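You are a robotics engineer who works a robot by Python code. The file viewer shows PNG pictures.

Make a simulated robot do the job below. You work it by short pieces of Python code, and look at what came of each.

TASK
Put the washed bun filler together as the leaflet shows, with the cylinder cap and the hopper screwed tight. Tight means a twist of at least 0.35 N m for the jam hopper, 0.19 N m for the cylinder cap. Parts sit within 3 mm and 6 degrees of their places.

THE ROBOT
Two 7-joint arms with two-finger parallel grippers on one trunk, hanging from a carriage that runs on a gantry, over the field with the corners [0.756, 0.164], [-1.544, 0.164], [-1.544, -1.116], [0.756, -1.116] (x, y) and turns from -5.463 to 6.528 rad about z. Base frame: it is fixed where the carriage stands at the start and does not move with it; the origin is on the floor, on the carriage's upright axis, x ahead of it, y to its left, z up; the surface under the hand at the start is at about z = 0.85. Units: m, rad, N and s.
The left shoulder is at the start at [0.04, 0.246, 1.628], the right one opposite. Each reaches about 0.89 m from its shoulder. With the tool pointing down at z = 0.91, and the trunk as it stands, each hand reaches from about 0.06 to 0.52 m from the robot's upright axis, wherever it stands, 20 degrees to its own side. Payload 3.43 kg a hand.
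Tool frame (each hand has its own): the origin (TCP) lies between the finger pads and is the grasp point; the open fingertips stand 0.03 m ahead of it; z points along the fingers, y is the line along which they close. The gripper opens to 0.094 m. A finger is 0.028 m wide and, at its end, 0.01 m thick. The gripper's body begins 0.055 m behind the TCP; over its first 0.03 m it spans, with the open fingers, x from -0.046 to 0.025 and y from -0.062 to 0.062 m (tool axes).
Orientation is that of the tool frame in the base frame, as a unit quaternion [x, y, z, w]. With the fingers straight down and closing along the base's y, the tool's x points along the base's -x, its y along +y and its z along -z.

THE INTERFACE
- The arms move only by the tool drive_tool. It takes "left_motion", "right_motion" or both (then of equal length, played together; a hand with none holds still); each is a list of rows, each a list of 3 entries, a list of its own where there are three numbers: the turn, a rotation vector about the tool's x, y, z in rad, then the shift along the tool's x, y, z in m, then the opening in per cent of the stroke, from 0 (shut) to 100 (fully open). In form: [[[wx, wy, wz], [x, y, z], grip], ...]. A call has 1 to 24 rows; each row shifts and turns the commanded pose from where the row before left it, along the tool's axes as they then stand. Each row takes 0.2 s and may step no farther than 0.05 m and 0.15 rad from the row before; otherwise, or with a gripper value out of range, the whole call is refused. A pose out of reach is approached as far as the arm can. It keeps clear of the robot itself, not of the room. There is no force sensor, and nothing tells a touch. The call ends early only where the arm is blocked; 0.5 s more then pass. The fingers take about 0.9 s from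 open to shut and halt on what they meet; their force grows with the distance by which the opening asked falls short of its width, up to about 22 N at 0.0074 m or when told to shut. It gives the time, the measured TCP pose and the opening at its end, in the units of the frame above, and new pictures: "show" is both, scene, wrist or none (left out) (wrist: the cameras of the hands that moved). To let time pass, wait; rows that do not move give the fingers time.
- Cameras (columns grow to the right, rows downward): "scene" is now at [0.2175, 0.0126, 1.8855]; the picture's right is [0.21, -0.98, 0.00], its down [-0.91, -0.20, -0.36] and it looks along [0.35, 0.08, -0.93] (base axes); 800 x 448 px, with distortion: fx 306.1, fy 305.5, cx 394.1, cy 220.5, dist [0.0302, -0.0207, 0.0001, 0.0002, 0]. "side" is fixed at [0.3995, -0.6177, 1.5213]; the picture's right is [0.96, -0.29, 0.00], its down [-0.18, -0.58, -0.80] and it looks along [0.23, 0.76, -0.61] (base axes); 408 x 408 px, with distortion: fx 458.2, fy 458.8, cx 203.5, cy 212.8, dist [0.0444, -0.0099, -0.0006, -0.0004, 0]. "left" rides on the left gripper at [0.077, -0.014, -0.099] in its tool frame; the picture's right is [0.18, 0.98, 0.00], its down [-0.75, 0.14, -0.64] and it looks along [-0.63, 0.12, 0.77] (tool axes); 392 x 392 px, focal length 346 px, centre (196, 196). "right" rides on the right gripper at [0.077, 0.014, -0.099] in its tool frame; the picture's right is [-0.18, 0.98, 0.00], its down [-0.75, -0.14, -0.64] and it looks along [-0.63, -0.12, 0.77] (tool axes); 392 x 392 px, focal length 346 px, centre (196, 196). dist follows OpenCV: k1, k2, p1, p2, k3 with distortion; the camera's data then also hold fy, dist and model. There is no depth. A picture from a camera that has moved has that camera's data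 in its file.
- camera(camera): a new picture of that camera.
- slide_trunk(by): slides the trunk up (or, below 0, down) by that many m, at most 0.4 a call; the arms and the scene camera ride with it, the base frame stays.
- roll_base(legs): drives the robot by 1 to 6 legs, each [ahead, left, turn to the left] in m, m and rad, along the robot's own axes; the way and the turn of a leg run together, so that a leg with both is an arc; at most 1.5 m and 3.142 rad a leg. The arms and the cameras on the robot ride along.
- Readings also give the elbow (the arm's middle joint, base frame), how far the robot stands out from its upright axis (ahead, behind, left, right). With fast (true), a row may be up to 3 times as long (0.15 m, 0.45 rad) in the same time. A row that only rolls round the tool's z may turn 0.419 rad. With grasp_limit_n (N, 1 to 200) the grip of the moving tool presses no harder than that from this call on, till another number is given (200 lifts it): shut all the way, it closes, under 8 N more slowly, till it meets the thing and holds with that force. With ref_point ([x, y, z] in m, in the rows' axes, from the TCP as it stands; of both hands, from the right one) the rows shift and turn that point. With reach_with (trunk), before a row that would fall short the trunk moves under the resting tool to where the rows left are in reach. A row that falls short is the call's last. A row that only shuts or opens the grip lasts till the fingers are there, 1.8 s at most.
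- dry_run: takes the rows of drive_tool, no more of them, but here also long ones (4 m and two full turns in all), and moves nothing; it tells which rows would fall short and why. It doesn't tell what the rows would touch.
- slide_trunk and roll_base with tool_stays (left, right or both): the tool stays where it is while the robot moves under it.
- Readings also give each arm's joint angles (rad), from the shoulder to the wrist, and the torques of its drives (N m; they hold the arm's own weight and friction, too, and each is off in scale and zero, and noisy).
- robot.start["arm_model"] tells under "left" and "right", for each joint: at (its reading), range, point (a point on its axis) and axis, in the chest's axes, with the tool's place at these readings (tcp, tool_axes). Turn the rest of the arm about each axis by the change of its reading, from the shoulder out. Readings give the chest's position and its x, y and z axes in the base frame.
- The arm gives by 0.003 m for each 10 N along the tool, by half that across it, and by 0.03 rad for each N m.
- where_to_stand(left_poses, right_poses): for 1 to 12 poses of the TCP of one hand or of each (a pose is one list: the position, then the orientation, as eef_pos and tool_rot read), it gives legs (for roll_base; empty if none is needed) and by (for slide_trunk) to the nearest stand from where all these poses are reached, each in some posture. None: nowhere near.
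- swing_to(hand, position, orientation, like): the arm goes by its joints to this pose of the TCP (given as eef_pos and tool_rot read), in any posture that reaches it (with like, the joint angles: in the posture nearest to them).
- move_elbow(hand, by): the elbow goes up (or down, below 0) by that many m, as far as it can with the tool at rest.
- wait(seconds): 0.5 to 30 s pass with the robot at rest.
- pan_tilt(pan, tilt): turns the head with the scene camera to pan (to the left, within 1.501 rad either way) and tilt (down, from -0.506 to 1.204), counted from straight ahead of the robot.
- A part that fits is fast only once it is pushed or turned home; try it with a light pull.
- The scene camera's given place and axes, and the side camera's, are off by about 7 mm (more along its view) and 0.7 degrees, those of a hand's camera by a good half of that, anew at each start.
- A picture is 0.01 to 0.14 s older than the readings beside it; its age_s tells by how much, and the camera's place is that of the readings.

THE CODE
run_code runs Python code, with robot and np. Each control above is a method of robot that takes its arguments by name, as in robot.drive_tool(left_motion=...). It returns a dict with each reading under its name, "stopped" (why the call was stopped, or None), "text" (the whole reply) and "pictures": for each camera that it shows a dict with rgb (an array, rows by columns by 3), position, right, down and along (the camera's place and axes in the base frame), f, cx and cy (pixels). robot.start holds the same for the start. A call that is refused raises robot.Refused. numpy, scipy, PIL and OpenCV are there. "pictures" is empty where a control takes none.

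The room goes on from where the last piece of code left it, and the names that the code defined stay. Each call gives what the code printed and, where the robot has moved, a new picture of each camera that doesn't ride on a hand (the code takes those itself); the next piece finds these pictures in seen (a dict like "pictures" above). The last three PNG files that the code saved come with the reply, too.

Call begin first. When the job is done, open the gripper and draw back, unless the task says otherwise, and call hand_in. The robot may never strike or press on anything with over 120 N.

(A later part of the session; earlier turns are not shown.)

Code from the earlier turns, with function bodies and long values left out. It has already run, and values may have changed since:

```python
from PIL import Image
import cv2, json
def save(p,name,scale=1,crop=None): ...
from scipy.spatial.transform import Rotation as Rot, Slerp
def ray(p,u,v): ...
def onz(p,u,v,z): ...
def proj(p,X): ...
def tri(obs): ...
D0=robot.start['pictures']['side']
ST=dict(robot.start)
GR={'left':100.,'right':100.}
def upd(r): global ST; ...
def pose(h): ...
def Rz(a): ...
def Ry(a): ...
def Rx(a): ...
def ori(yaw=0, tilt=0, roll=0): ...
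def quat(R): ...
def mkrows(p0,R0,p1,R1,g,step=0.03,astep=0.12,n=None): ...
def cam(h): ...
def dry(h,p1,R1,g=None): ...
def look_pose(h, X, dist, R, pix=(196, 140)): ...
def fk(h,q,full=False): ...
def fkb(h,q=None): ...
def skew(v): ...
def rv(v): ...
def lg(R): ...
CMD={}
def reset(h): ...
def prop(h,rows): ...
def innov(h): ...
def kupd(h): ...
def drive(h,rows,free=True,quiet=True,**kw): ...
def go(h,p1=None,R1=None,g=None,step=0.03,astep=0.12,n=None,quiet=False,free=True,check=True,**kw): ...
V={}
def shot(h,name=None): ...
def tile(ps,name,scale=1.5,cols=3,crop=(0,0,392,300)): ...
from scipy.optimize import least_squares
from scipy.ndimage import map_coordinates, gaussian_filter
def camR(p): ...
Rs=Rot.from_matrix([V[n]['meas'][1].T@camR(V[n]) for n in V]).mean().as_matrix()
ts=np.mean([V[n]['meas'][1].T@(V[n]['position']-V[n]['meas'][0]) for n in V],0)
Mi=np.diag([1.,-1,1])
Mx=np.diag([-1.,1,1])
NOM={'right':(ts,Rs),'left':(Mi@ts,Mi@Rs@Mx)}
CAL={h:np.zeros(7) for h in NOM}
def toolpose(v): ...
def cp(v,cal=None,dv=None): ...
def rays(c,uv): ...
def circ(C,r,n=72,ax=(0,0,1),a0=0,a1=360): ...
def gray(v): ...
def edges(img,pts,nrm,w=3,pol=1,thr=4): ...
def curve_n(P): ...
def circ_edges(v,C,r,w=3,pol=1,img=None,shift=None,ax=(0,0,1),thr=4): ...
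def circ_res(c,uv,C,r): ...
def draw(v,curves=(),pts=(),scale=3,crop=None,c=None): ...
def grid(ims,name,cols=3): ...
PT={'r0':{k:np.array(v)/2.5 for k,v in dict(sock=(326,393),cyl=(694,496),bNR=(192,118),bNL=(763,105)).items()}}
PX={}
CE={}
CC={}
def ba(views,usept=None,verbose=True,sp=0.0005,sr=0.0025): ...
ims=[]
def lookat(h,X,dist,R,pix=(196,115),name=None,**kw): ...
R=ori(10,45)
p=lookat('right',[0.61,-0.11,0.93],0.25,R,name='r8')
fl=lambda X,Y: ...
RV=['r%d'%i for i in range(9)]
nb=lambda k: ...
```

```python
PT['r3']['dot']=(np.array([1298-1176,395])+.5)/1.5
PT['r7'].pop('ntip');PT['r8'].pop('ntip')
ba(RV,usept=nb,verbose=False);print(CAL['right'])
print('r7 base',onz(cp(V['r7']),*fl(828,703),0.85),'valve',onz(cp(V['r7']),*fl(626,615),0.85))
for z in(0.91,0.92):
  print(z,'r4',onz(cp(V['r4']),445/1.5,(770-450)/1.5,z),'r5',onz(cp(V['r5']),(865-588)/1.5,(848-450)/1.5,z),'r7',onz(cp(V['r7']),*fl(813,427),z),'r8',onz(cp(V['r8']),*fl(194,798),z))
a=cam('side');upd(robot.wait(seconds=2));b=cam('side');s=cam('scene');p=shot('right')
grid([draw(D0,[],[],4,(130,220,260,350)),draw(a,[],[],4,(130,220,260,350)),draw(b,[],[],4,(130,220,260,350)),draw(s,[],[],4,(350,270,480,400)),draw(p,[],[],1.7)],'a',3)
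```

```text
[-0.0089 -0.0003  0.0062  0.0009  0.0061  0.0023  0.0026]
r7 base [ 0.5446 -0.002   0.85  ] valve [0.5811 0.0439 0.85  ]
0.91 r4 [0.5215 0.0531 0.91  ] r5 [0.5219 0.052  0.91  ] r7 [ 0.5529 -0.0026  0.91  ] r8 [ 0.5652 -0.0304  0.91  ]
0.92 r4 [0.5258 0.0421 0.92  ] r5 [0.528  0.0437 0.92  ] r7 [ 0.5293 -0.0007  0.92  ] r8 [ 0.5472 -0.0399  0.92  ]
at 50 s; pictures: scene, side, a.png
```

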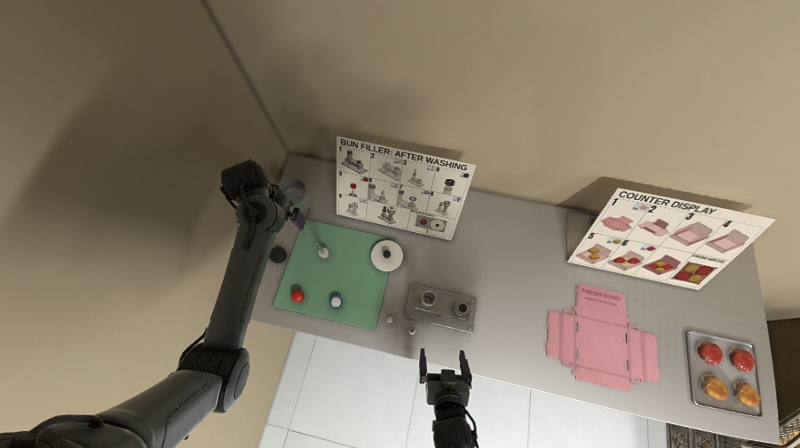

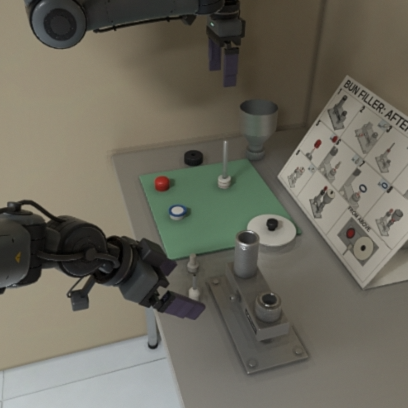

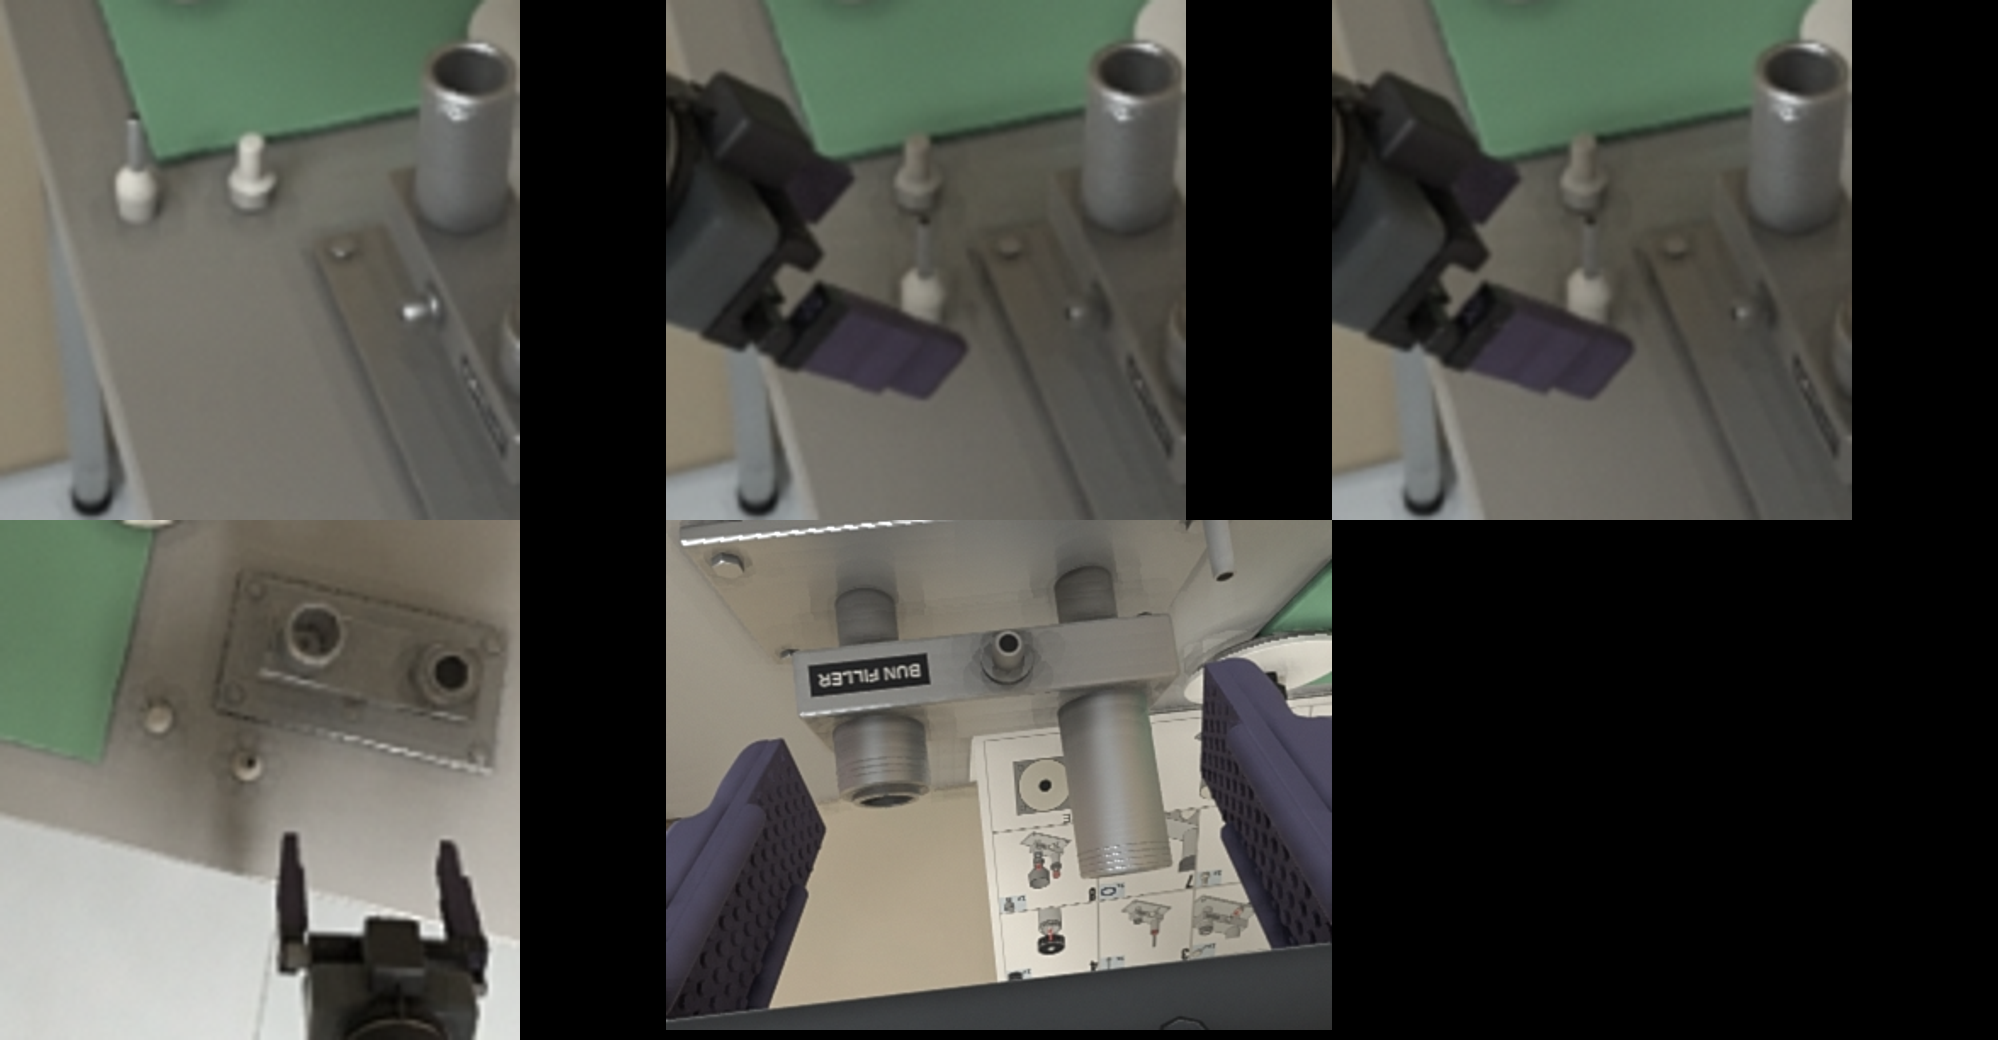

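```python
def toolpts(v,X):
    p,R=v['_tp'] if '_tp' in v else toolpose(v);dv=v.get('dv',np.zeros(6))
    return np.array(X)@(rv(dv[3:])@R).T+p+dv[:3]
def seg(a,b,n=12): return np.linspace(np.array(a,float),np.array(b,float),n)
def fingers(v,w=None):
    w=v['w'] if w is None else w
    return toolpts(v,np.vstack([np.vstack([seg([.014,s*w/2,-.03],[.014,s*w/2,.03]),seg([.014,s*w/2,.03],[-.014,s*w/2,.03]),seg([-.014,s*w/2,.03],[-.014,s*w/2,-.03])]) for s in(1,-1)]))
grid([draw(V['r8'],[fingers(V['r8'])],[],3)],'b')
go('right',[0.48,-0.40,1.05],ori(10,30))
for yaw in (-10,-55,-100,-145,35,80):
    R=ori(yaw,0);t=look_pose('left',[0.64,-0.10,0.95],0.27,R,(196,115))
    print(yaw,t,dry('left',t,R))
```

```text
right cmd [ 0.4797 -0.4005  1.0496] meas-cmd mm [-0.5 -1.1 -0.7] deg [ 0.09 -0.02 -0.12] w 0.0938 q [-0.476, 1.335, -1.004, 1.916, 0.452, -0.356, 1.075] t 52.1
-10 [ 0.5969 -0.1014  1.0922] left hand would fall short: row 1, 2, 3, 4, 5, 6, 7, 8, 9, 10 (row 1: the arm would meet the robot's body; short by 0.047 m and 0.017 rad; another posture of the arm reaches the last pose; with reach_with the robot looks for a place from which the rows are in reach)
-55 [ 0.6085 -0.0706  1.0922] every row is in reach
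-100 [ 0.6386 -0.0569  1.0922] every row is in reach
-145 [ 0.6694 -0.0685  1.0922] every row is in reach
35 [ 0.6106 -0.1315  1.0922] left hand would fall short: row 1, 2, 3, 4, 5, 6, 7, 8, 9, 10, 11 (row 1: the arm would meet the robot's body; short by 0.047 m and 0.052 rad; the last pose is in reach with the trunk moved by -0.1 m; with reach_with the robot looks for a place from which the rows are in reach)
80 [ 0.6414 -0.1431  1.0922] left hand would fall short: row 1, 2, 3, 4, 5, 6, 7, 8, 9, 10, 11 (row 1: the arm would meet the robot's body; short by 0.047 m and 0.122 rad; the last pose is in reach with the trunk moved by -0.2 m; with reach_with the robot looks for a place from which the rows are in reach)
at 52 s; pictures: scene, side, b.png
```

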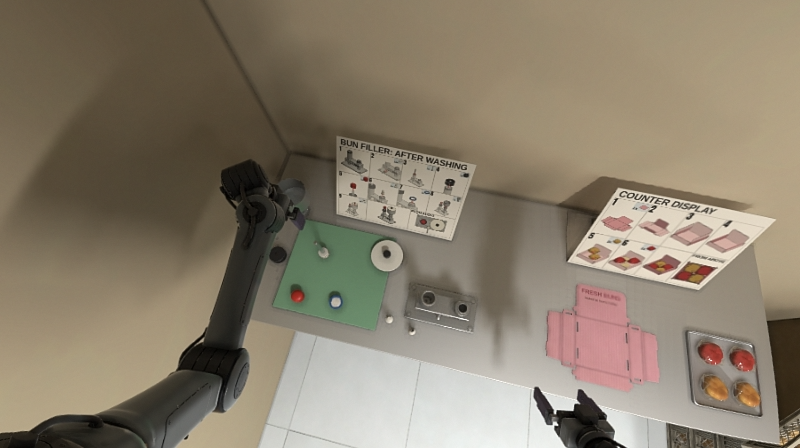

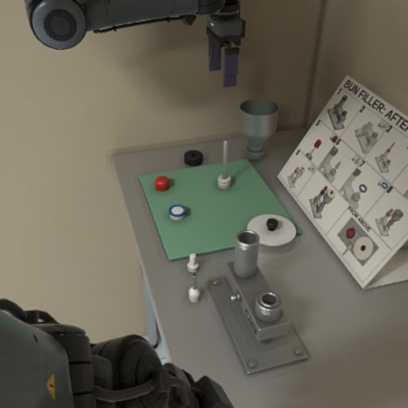

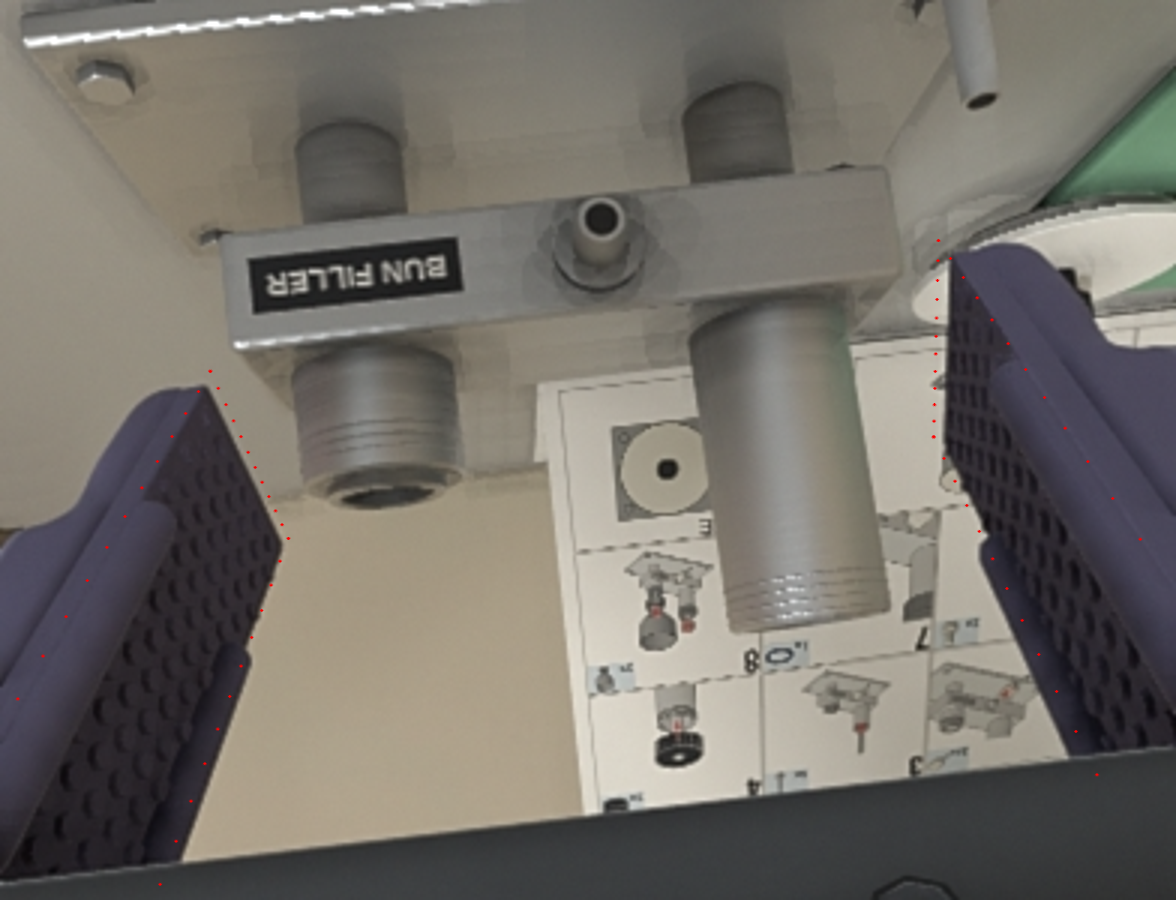

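```python
def totool(v,X):
    p,R=v['_tp'] if '_tp' in v else toolpose(v);dv=v.get('dv',np.zeros(6))
    return (np.array(X)-p-dv[:3])@(rv(dv[3:])@R)
def on_tool_y(v,uv,y):
    c=cp(v);o=totool(v,c['position']);d=totool(v,c['position']+rays(c,uv)[0])-o
    return o+d*(y-o[1])/d[1]
for uv,y in(((206,386),-.047),((281,546),-.047),((951,255),.047),((946,441),.047)): print(on_tool_y(V['r8'],np.array(uv)/3,y))
LV=[]
for i,(yaw,tilt,dist,X) in enumerate([(-60,0,0.28,[0.64,-0.10,0.95]),(-100,-5,0.27,[0.64,-0.10,0.95]),(-145,0,0.27,[0.64,-0.10,0.95]),(-190,0,0.28,[0.64,-0.10,0.95]),(-110,25,0.30,[0.64,-0.10,0.95]),(-55,25,0.30,[0.64,-0.10,0.95]),(-15,10,0.28,[0.64,-0.10,0.95]),(-20,35,0.27,[0.63,-0.10,0.95])]):
    R=ori(yaw,tilt);t=look_pose('left',X,dist,R,(196,115));print(t)
    try:
        go('left',t,R);shot('left','l%d'%i);LV.append('l%d'%i)
    except RuntimeError as e: print(i,t,e)
MODEL=lambda: [circ(CC[k][:3],CC[k][3],24) for k in('cyl','sock')]+[np.array([PX[k] for k in PX if nb(k) and k!='ntip'])]
grid([draw(V[n],MODEL(),[],1.5) for n in LV],'a',3)
```

```text
[ 0.0133 -0.047   0.0273]
[-0.0131 -0.047   0.027 ]
[0.0143 0.047  0.0247]
[-0.0111  0.047   0.0243]
[ 0.6083 -0.0645  1.1011]
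left cmd [ 0.6074 -0.0642  1.1003] meas-cmd mm [-1.2  0.4 -0.9] deg [ 0.04 -0.16 -0.  ] w 0.094 q [0.059, -0.028, -0.953, 1.599, 0.333, -1.66, -0.428] t 55.7
[ 0.6364 -0.0693  1.0953]
left cmd [ 0.637  -0.0692  1.0962] meas-cmd mm [1.1 0.3 2. ] deg [-0.04  0.02  0.26] w 0.094 q [0.143, -0.075, -0.895, 1.477, 0.0, -1.682, -0.848] t 57.5
[ 0.6694 -0.0685  1.0922]
left cmd [ 0.6698 -0.0688  1.0922] meas-cmd mm [ 1.1 -0.9 -0. ] deg [-0.18  0.18  0.17] w 0.094 q [0.152, -0.141, -0.668, 1.393, -0.422, -1.602, -1.428] t 59.4
[ 0.6876 -0.0985  1.1011]
3 [ 0.6876 -0.0985  1.1011] left hand would fall short: row 3, 4, 5, 6, 7 (row 3: the arm would meet the robot's body; short by 0.005 m and 0.105 rad; another posture of the arm reaches the last pose; with reach_with the robot looks for a place from which the rows are in reach)
[0.6709 0.0182 1.0798]
4 [0.6709 0.0182 1.0798] left hand would fall short: row 2, 3, 4, 5, 6, 7 (row 2: the arm would meet the robot's body; short by 0.003 m and 0.035 rad; another posture of the arm reaches the last pose; with reach_with the robot looks for a place from which the rows are in reach)
[ 0.5609 -0.0069  1.0798]
left cmd [ 0.5611 -0.0071  1.0801] meas-cmd mm [ 0.6 -0.6  0.8] deg [ 0.22  0.13 -0.12] w 0.094 q [-0.564, -0.14, -0.452, 1.911, 0.162, -1.086, -0.852] t 62.7
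[ 0.5678 -0.0907  1.0908]
left cmd [ 0.5678 -0.0907  1.0912] meas-cmd mm [-0.1  0.1  1.2] deg [-0.09 -0.18 -0.12] w 0.094 q [0.086, 0.014, -1.274, 1.599, 0.852, -1.485, 0.159] t 65.3
[ 0.5179 -0.0686  1.0423]
left cmd [ 0.5183 -0.0686  1.0426] meas-cmd mm [1.3 0.1 0.8] deg [-0.01  0.15  0.19] w 0.094 q [-0.012, 0.194, -1.525, 1.58, 0.967, -0.871, 0.267] t 66.5
at 66 s; pictures: scene, side, a.png
```

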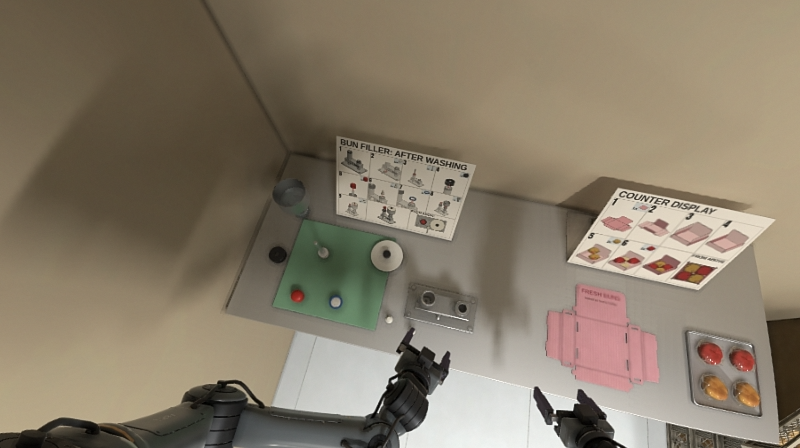

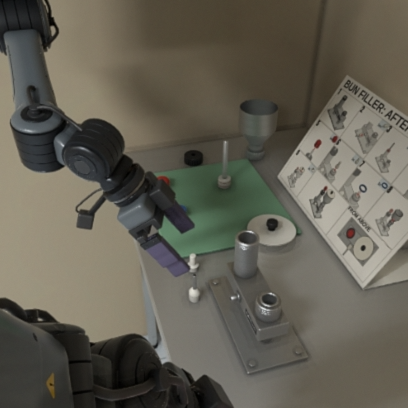

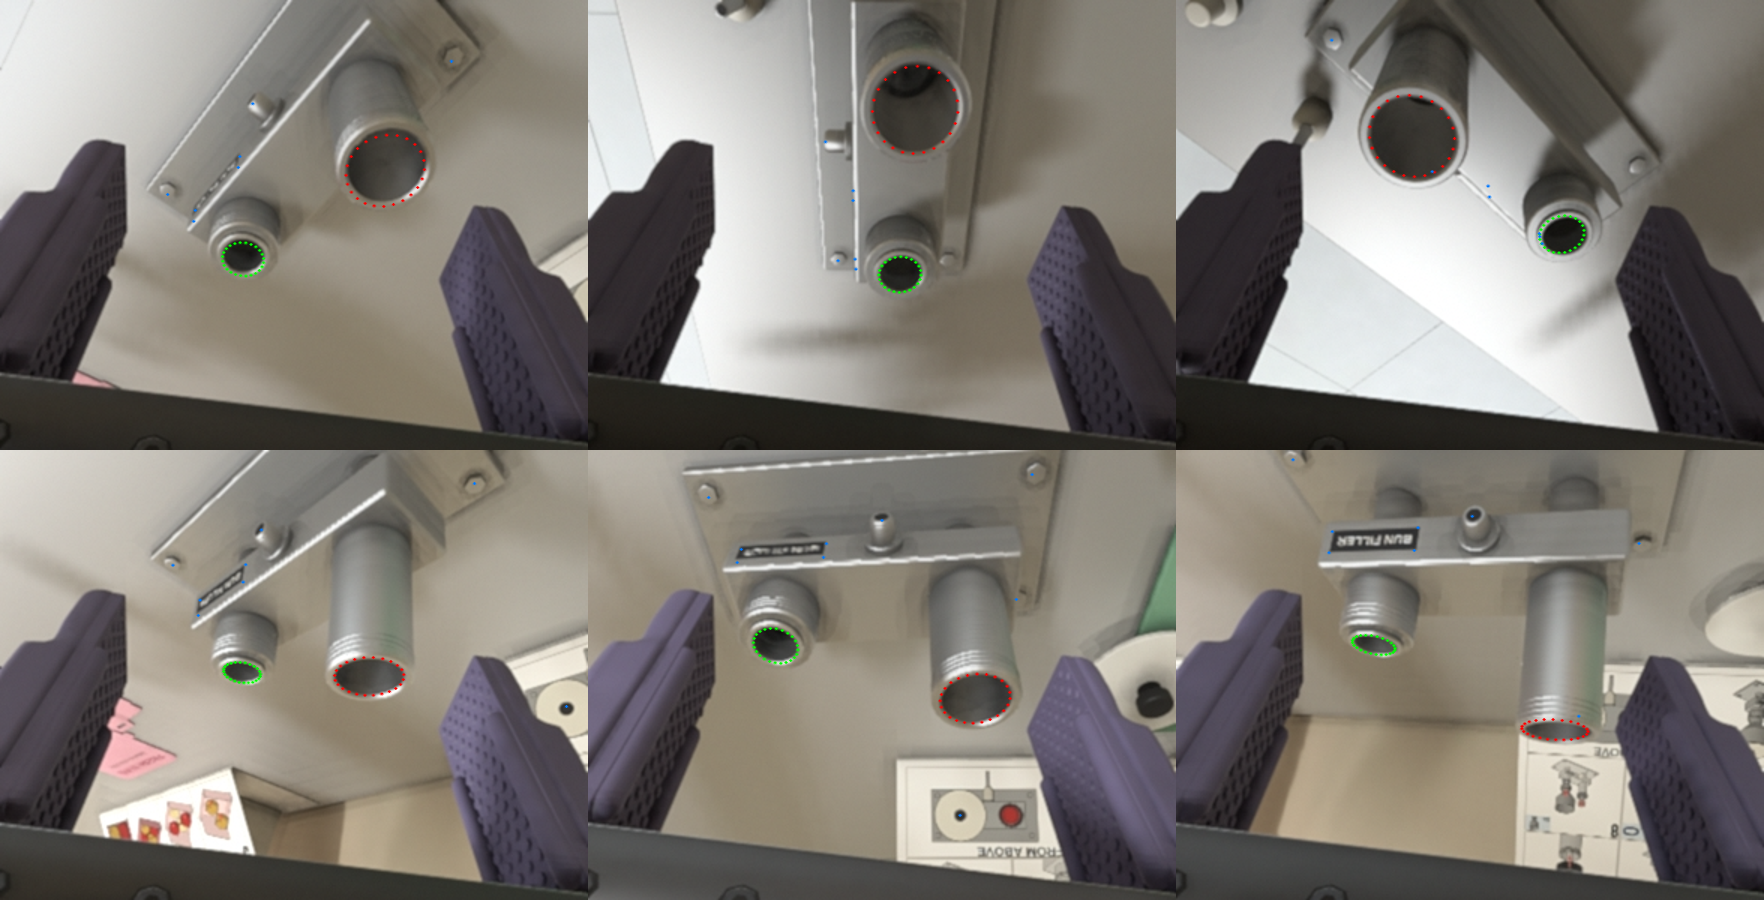

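```python
def zoom(v,uv,half=20,scale=10,curves=(),pts=(),ticks=True):
    u0,v0=int(round(uv[0]))-half,int(round(uv[1]))-half
    im=draw(v,curves,pts,scale,(u0,v0,u0+2*half,v0+2*half))
    if ticks:
        st=10 if half<=40 else 20
        for u in range(-(-u0//st)*st,u0+2*half,st):
            x=int((u-u0)*scale);cv2.line(im,(x,0),(x,8),(255,255,0),1);cv2.putText(im,str(u),(x+2,18),0,0.4,(255,255,0),1)
        for u in range(-(-v0//st)*st,v0+2*half,st):
            x=int((u-v0)*scale);cv2.line(im,(0,x),(8,x),(255,255,0),1);cv2.putText(im,str(u),(10,x+4),0,0.4,(255,255,0),1)
    return im
FG={'r4':[(69,129),(94,182),(317,85),(315,147)],'l6':[(83,98),(84,153),(317,138),(293,186)]}
grid([zoom(V[n],uv,20,10) for n in FG for uv in FG[n]],'a',4)
grid([draw(V['l7'],[],[],4,(80,0,320,160))],'b')
```

```text
at 66 s; pictures: a.png, b.png
```

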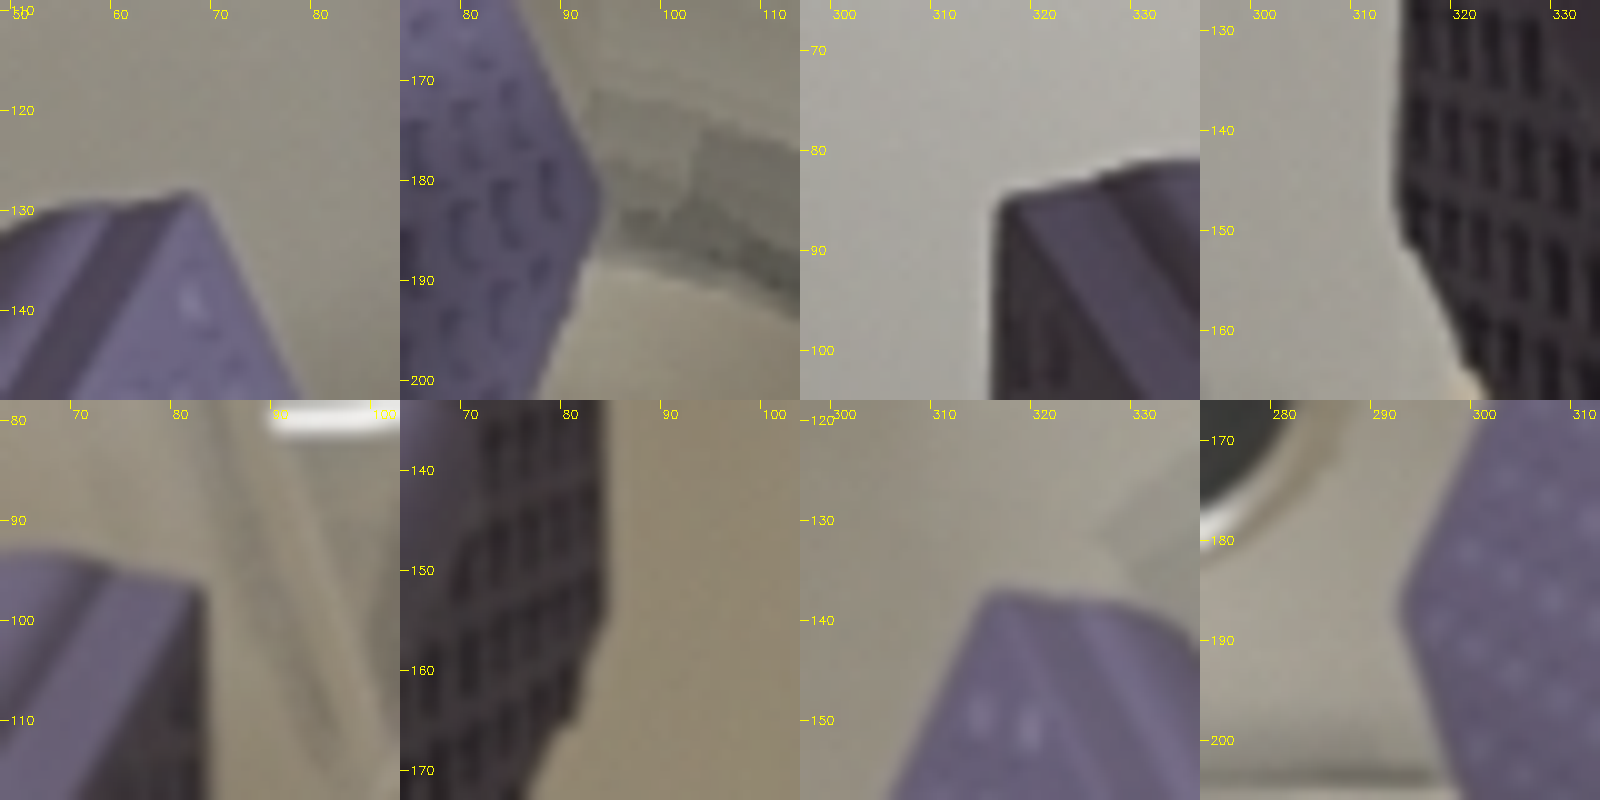

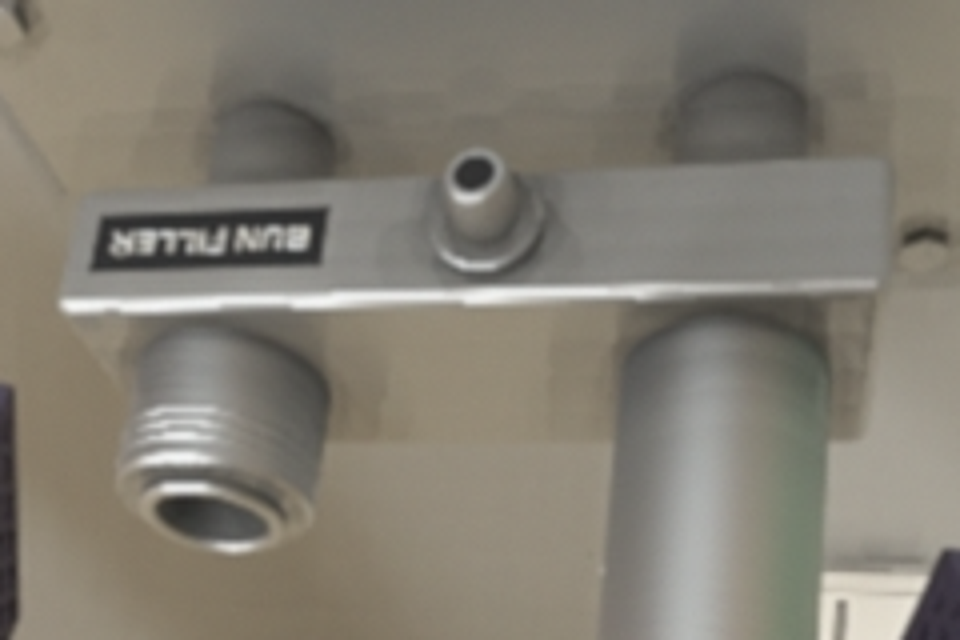

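```python
FT={'right':np.array([(68.9,127.9),(94.6,181.8),(316.4,84.4),(314.3,148.3)]),'left':np.array([(83.6,96.6),(84.9,154.0),(315.2,136.6),(292.5,187.2)])}
FP=np.array([0.013,0.027,0.047])
for n,d in dict(l0=dict(bNR=(168,190),bFL=(451,56)),l1=dict(bNR=(251,259),bFR=(358,259)),l2=dict(bNL=(157,38),bFR=(461,165)),l5=dict(bNR=(173,112),bFL=(475,33),dot=(566,258),spout=(260,79)),l6=dict(bNR=(120,44),bNL=(448,21),dot=(372,365),spout=(293,67))).items():
    PT[n]={k:(np.array(v)+0.5)/1.5 for k,v in d.items()}
PT['l7']={k:(np.array(v)+0.5)/4+[80,0] for k,v in dict(spout=(473,172),lBR=(100,215),lBL=(329,207),lTL=(322,264),lTR=(89,270)).items()}
def camtool(h,cal):
    t,Rc=NOM[h];Rc=rv(cal[3:6])@Rc
    return dict(position=t+cal[:3],right=Rc[:,0],down=Rc[:,1],along=Rc[:,2],f=346.4*(1+cal[6]),cx=196.,cy=196.)
def ba(views,usept=None,verbose=True,sp=0.0005,sr=0.0025):
    global FP
    pn=sorted({k for n in views for k in PT.get(n,{}) if (usept is None or usept(k))})
    pn=[k for k in pn if sum(k in PT.get(n,{}) for n in views)>1]
    for k in pn:
        if k not in PX: PX[k]=tri([(cp(V[n]),*PT[n][k]) for n in views if k in PT.get(n,{})])[0]
    cn=sorted({k for n in views for k in CE.get(n,{})})
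    hs=sorted({V[n]['hand'] for n in views})
    x0=np.concatenate([CAL[h] for h in hs]+[V[n].get('dv',np.zeros(6)) for n in views]+[PX[k] for k in pn]+[CC[k] for k in cn]+[FP])
    def un(x):
        i=0;cal={};dv={};P={};C={}
        for h in hs: cal[h]=x[i:i+7];i+=7
        for n in views: dv[n]=x[i:i+6];i+=6
        for k in pn: P[k]=x[i:i+3];i+=3
        for k in cn: C[k]=x[i:i+4];i+=4
        return cal,dv,P,C,x[i:]
    def f(x,split=False):
        cal,dv,P,C,fp=un(x);r=[];pr=[[(fp[2]-0.047)/0.0005]]
        a,z,y=fp
        for h in hs:
            pr.append(cal[h]/np.array([.005]*3+[.008]*3+[.003]))
            r.append((proj(camtool(h,cal[h]),np.array([[a,-y,z],[-a,-y,z],[a,y,z],[-a,y,z]]))-FT[h]).ravel()/0.4)
        for n in views:
            pr.append(dv[n]/np.array([sp]*3+[sr]*3));c=cp(V[n],cal[V[n]['hand']],dv[n])
            for k,uv in PT.get(n,{}).items():
                if k in P: r.append((proj(c,P[k])-uv)/(0.8 if k[0]=='b' else 0.4))
            for k,uv in CE.get(n,{}).items():
                if len(uv): r.append(circ_res(c,uv,C[k][:3],C[k][3])/1.0)
        r=np.concatenate(r);r=np.sign(r)*np.sqrt(2*(np.sqrt(1+r*r)-1))
        if split: return r,np.concatenate(pr)
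        return np.r_[r,np.concatenate(pr)]
    s=least_squares(f,x0,x_scale=0.001,max_nfev=20);cal,dv,P,C,FP=un(s.x)
    sd=un(np.sqrt(np.diag(np.linalg.inv(s.jac.T@s.jac))))
    CAL.update(cal);PX.update(P);CC.update(C)
    for n in views: V[n]['dv']=dv[n]
    if verbose:
        r,pr=f(s.x,True);print('rms',r.std(),'prior',pr.std(),'FP',FP,sd[4])
        for h in hs: print(h,cal[h],'sd',sd[0][h])
        for k in pn: print(k,P[k],'sd',sd[2][k])
        for k in cn: print(k,C[k],'sd',sd[3][k])
for it in range(2):
    for n in LV: CE[n]={k:circ_edges(V[n],CC[k][:3],CC[k][3],w=4 if it==0 else 2) for k in(('cyl','sock') if n!='l7' else ('sock',))}
    ba(RV+LV,usept=nb,verbose=it==1)
for n in RV+LV: print(n,V[n]['dv'],max([np.abs(proj(cp(V[n]),PX[k])-uv).max() for k,uv in PT[n].items() if nb(k)]).round(1))
sp=PX['spout']
mod=[circ(sp,0.0035,16,(1,0,0)),circ(sp+[0.002,0,0],0.006,24,(1,0,0)),circ(sp+[0.0135,0,0],0.006,24,(1,0,0)),circ(sp+[0.0135,0,0],0.010,24,(1,0,0))]
grid([zoom(V[n],proj(cp(V[n]),sp+[0.007,0,0]),20,10,mod) for n in('r0','r2','r4','r8','l0','l1','l5','l7')],'a',4)
```

```text
rms 0.5726735318927202 prior 0.7770249897336922 FP [0.0135 0.0274 0.0471] [0.0001 0.001  0.0003]
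left [-0.0007 -0.0007  0.0023 -0.0014 -0.0076 -0.0019 -0.0021] sd [0.0007 0.0003 0.0014 0.0016 0.0019 0.0016 0.0025]
right [-0.0084 -0.0007  0.0067  0.0019  0.0016 -0.001   0.0005] sd [0.0006 0.0003 0.0014 0.0014 0.0017 0.0015 0.0024]
bFL [ 0.6929 -0.014   0.8612] sd [0.0006 0.0005 0.001 ]
bFR [ 0.6925 -0.2079  0.862 ] sd [0.0007 0.0008 0.0016]
bNL [ 0.6086 -0.0145  0.8606] sd [0.0005 0.0006 0.001 ]
bNR [ 0.6095 -0.2079  0.8619] sd [0.0005 0.0006 0.0009]
dot [ 0.9098 -0.0474  0.9027] sd [0.0017 0.0006 0.0011]
lBL [ 0.6232 -0.1338  0.8993] sd [0.0006 0.0003 0.0008]
lBR [ 0.6238 -0.1839  0.8991] sd [0.0006 0.0005 0.0008]
lTL [ 0.6236 -0.1338  0.9128] sd [0.0006 0.0004 0.0008]
lTR [ 0.6242 -0.1837  0.9123] sd [0.0006 0.0005 0.0008]
spout [ 0.6076 -0.1007  0.9062] sd [0.0004 0.0003 0.0007]
cyl [ 0.6508 -0.0562  1.0001  0.0165] sd [0.0002 0.0003 0.0008 0.0001]
sock [ 0.6508 -0.1605  0.9547  0.012 ] sd [0.0002 0.0003 0.0007 0.0001]
r0 [ 0.0004 -0.0004  0.0002 -0.003  -0.0009 -0.0003] 1.5
r1 [ 0.0002 -0.      0.0001 -0.0018  0.0004  0.0006] 0.8
r2 [-0.0004 -0.0002 -0.0002  0.0009 -0.0009  0.0016] 0.5
r3 [-0.0003 -0.0001  0.0003  0.0001 -0.0014  0.0014] 0.5
r4 [-0.0003 -0.0003  0.0003 -0.001   0.0028 -0.0018] 1.6
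r5 [-0.0003 -0.0005 -0.0004 -0.0013 -0.0004  0.0003] 1.0
r6 [-0.0003  0.0004  0.0003  0.002  -0.0008 -0.0003] 0.7
r7 [ 0.0002  0.0002  0.0003  0.0004 -0.0011 -0.    ] 2.1
r8 [0.0003 0.0005 0.0001 0.0028 0.0017 0.0027] 0.7
l0 [ 0.0008 -0.0007  0.0009 -0.0003 -0.0027 -0.0009] 0.9
l1 [ 0.0004  0.0001  0.0004  0.0012 -0.0009 -0.0007] 0.5
l2 [ 0.0001  0.0004 -0.0021  0.0001 -0.0013 -0.0027] 1.4
l5 [-0.0003  0.0006 -0.0001 -0.0001 -0.0001  0.0032] 0.7
l6 [ 0.0002  0.0005 -0.0001 -0.002   0.0007  0.0016] 1.4
l7 [-0.0005 -0.0002 -0.0001 -0.0012 -0.0013 -0.0016] 0.6
at 66 s; pictures: a.png
```

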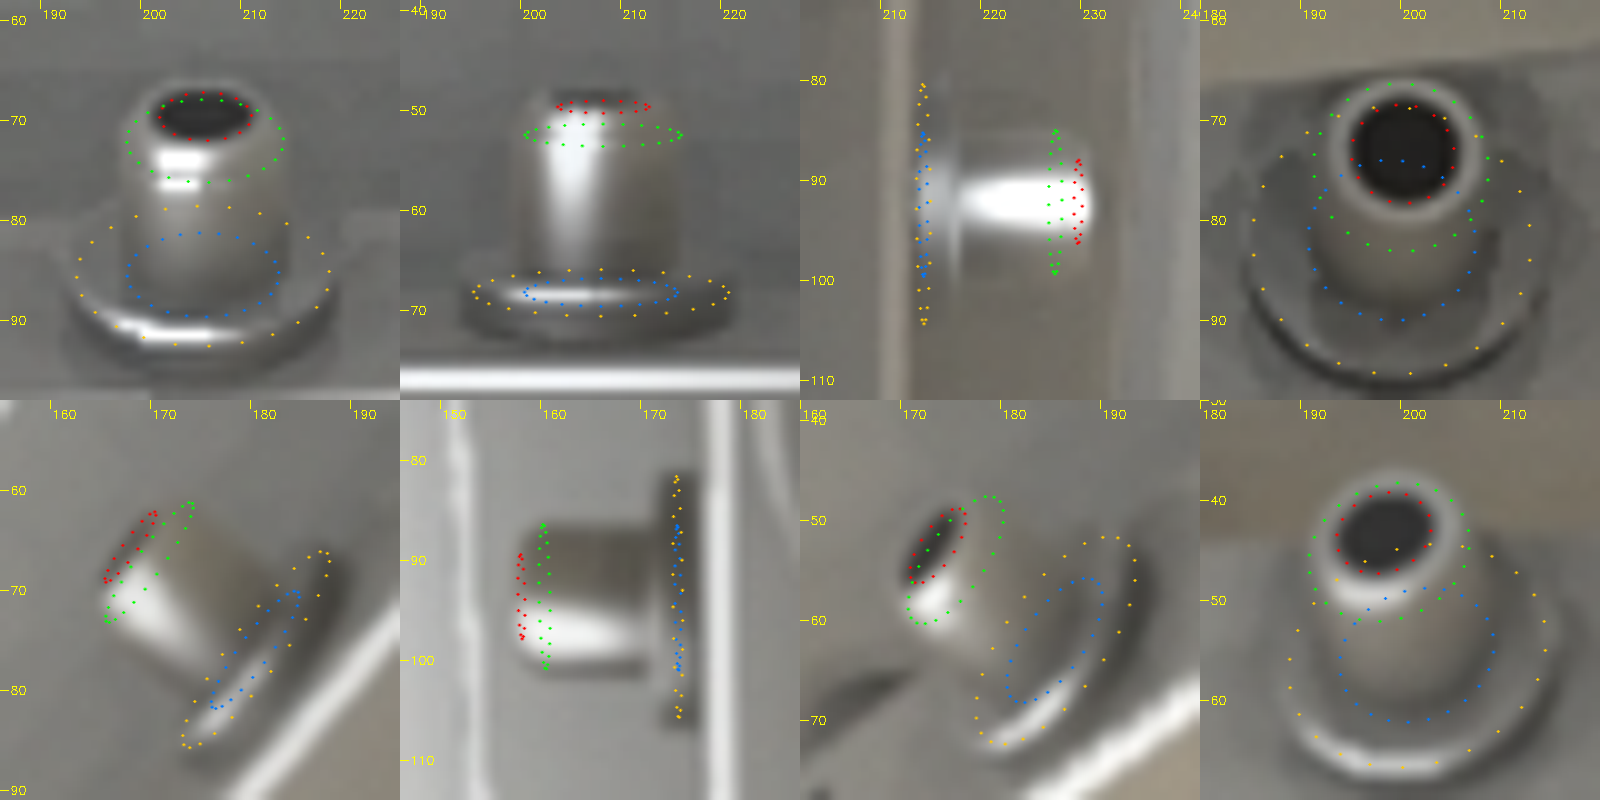

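```python
CALV=RV+LV
go('left',[0.52,0.10,1.08],ori(-30,25))
go('left',[0.55,0.26,1.08],ori(-50,25))
shot('left','l8')
NZ=np.array([0.557,-0.035,0.85])
go('right',[0.47,-0.2,1.03],ori(40,30))
p=lookat('right',NZ+[0,0,0.03],0.24,ori(60,20),name='n0')
go('right',[0.5,-0.08,1.0],ori(20,25))
p=lookat('right',NZ+[0,0,0.03],0.21,ori(0,30),name='n1')
grid([draw(V['n0'],[],[],2.5),draw(V['n1'],[],[],2.5)],'a')
def drypath(h,wps):
    p,R,_=CMD[h];rows=[]
    for p1,R1,n in wps:
        p1=np.array(p1,float);rows+=mkrows(p,R,p1,R1,GR[h],n=n);p,R=p1,R1
    return robot.dry_run(**{h+'_motion':rows})['text']
for s in(1,-1):
  print(s,drypath('right',[([0.545,-0.035,0.885],ori(0,30),2),([0.53,-0.06,0.99],ori(0,30),2),([0.53,-0.1,1.0],ori(0,45,s*90),5),([0.53,-0.1,1.0],ori(0,60,s*180),5),([0.55,-0.1,0.915],ori(0,60,180),3),([0.60,-0.1,0.915],ori(0,60,180),2)]))
```

```text
left cmd [0.5196 0.1001 1.0793] meas-cmd mm [-1.2  0.1 -1.5] deg [-0.11 -0.11 -0.19] w 0.094 q [-0.096, 0.763, -1.222, 2.082, 0.311, -0.995, 0.524] t 68.1
!!! left stopped in row 5 (left hand): the arm was blocked; the commanded pose is now the measured one ['stopped in row 5 (left hand): the arm was blocked; the commanded pose is now the measured one']
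right cmd [ 0.4703 -0.2008  1.0305] meas-cmd mm [ 0.7 -1.9  1.2] deg [-0.12 -0.13 -0.1 ] w 0.0938 q [-0.319, 0.995, -1.089, 1.972, 0.246, -0.504, 0.471] t 71.9
right cmd [ 0.5186 -0.0894  0.9788] meas-cmd mm [0.8 0.5 0.5] deg [ 0.06 -0.04 -0.05] w 0.0938 q [-0.01, 0.637, -1.129, 1.717, -0.243, -0.756, 0.405] t 73.3
right cmd [ 0.5004 -0.0799  1.0002] meas-cmd mm [1.3 0.4 0.6] deg [-0.1  -0.01  0.16] w 0.0938 q [-0.194, 0.543, -1.215, 1.778, 0.543, -0.852, 0.443] t 75.0
right cmd [ 0.4991 -0.0313  0.9488] meas-cmd mm [-0.1 -0.2 -0.5] deg [ 0.11 -0.38  0.03] w 0.0938 q [-0.213, 0.215, -1.243, 1.377, 0.867, -0.689, 0.531] t 76.3
1 right hand would fall short: row 15, 16, 17, 18, 19 (row 15: the arm would meet the robot's body; short by 0.027 m and 0.017 rad; another posture of the arm reaches the last pose; with reach_with the robot looks for a place from which the rows are in reach)
-1 every row is in reach
at 76 s; pictures: scene, side, a.png
```

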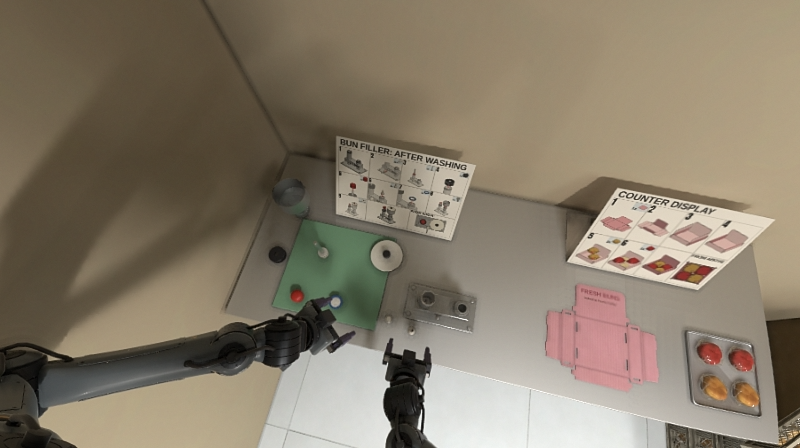

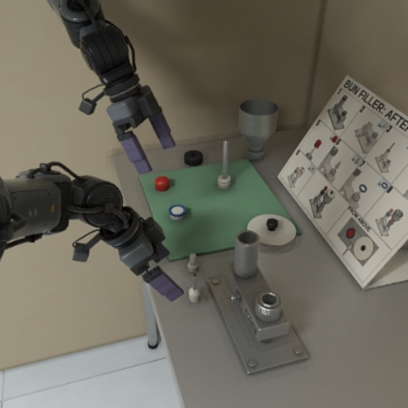

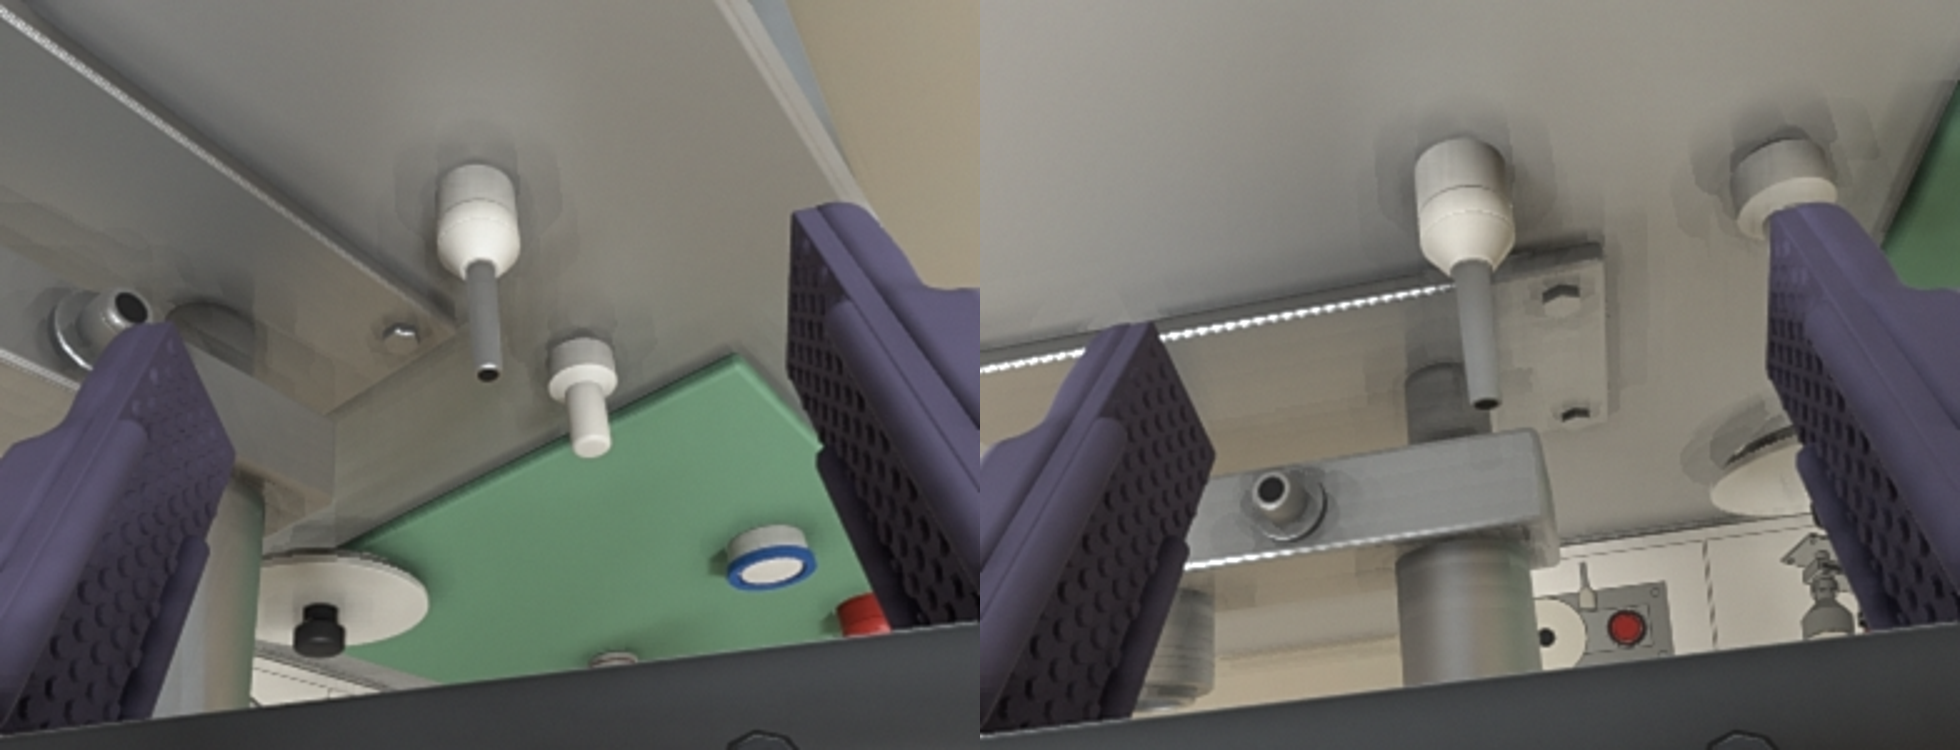

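```python
for k in ST:
    if k not in('text','arm_model','pictures'): print(k,ST[k])
print(fkb('left')[2])
r=upd(robot.pan_tilt(pan=1.2,tilt=0.9));save(r['pictures']['scene'],'a',1.5)
print(V['l8']['q'])
```

```text
stopped None
clock 76.3
left_eef_pos [0.5331, 0.1691, 1.0798]
left_tool_rot [0.327, 0.92, -0.075, 0.204]
left_gripper_width 0.094
left_joint angles [-0.08, 0.991, -1.086, 2.112, -0.087, -0.796, 0.744]
left_joint torques [2.85, 8.22, 2.75, 8.68, 0.53, 0.25, 0.26]
left_elbow [0.3351, 0.5176, 1.417]
right_eef_pos [0.499, -0.0314, 0.9484]
right_tool_rot [0.0, 0.965, 0.001, 0.262]
right_gripper_width 0.0938
right_joint angles [-0.213, 0.215, -1.243, 1.377, 0.867, -0.689, 0.531]
right_joint torques [-0.58, -2.93, -1.11, 7.43, 0.27, 0.6, 0.15]
right_elbow [0.2793, -0.2893, 1.2967]
trunk travel left (down, up) [-0.781, 0.0]
robot x, y, heading [0.2968, 0.0015, -0.001]
stands out [0.288, 0.094, 0.591, 0.368]
chest position [0.3008, -0.0013, 1.6285]
chest axes [[1.0, 0.0017, 0.0], [-0.0017, 1.0, -0.0009], [0.0, 0.0009, 1.0]]
head pan, tilt [0.215, 1.201]
left hand out of reach, approached as far as the arm can row 1 (row 1: the arm would meet the robot's body; short by 0.007 m and 0.0 rad)
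left joints allow a turn about the tool's z of [4.014, -3.316]
right joints allow a turn about the tool's z of [2.094, -6.283]
stopped in row 5 (left hand) the arm was blocked; the commanded pose is now the measured one
[[0.3405 0.172  1.6283]
 [0.3404 0.245  1.6283]
 [0.3358 0.3299 1.5727]
 [0.3378 0.513  1.4188]
 [0.4483 0.2881 1.2835]
 [0.4711 0.2205 1.2515]
 [0.489  0.2055 1.2017]]
[-0.08, 0.991, -1.086, 2.112, -0.089, -0.794, 0.745]
at 78 s; pictures: scene, side, a.png
```

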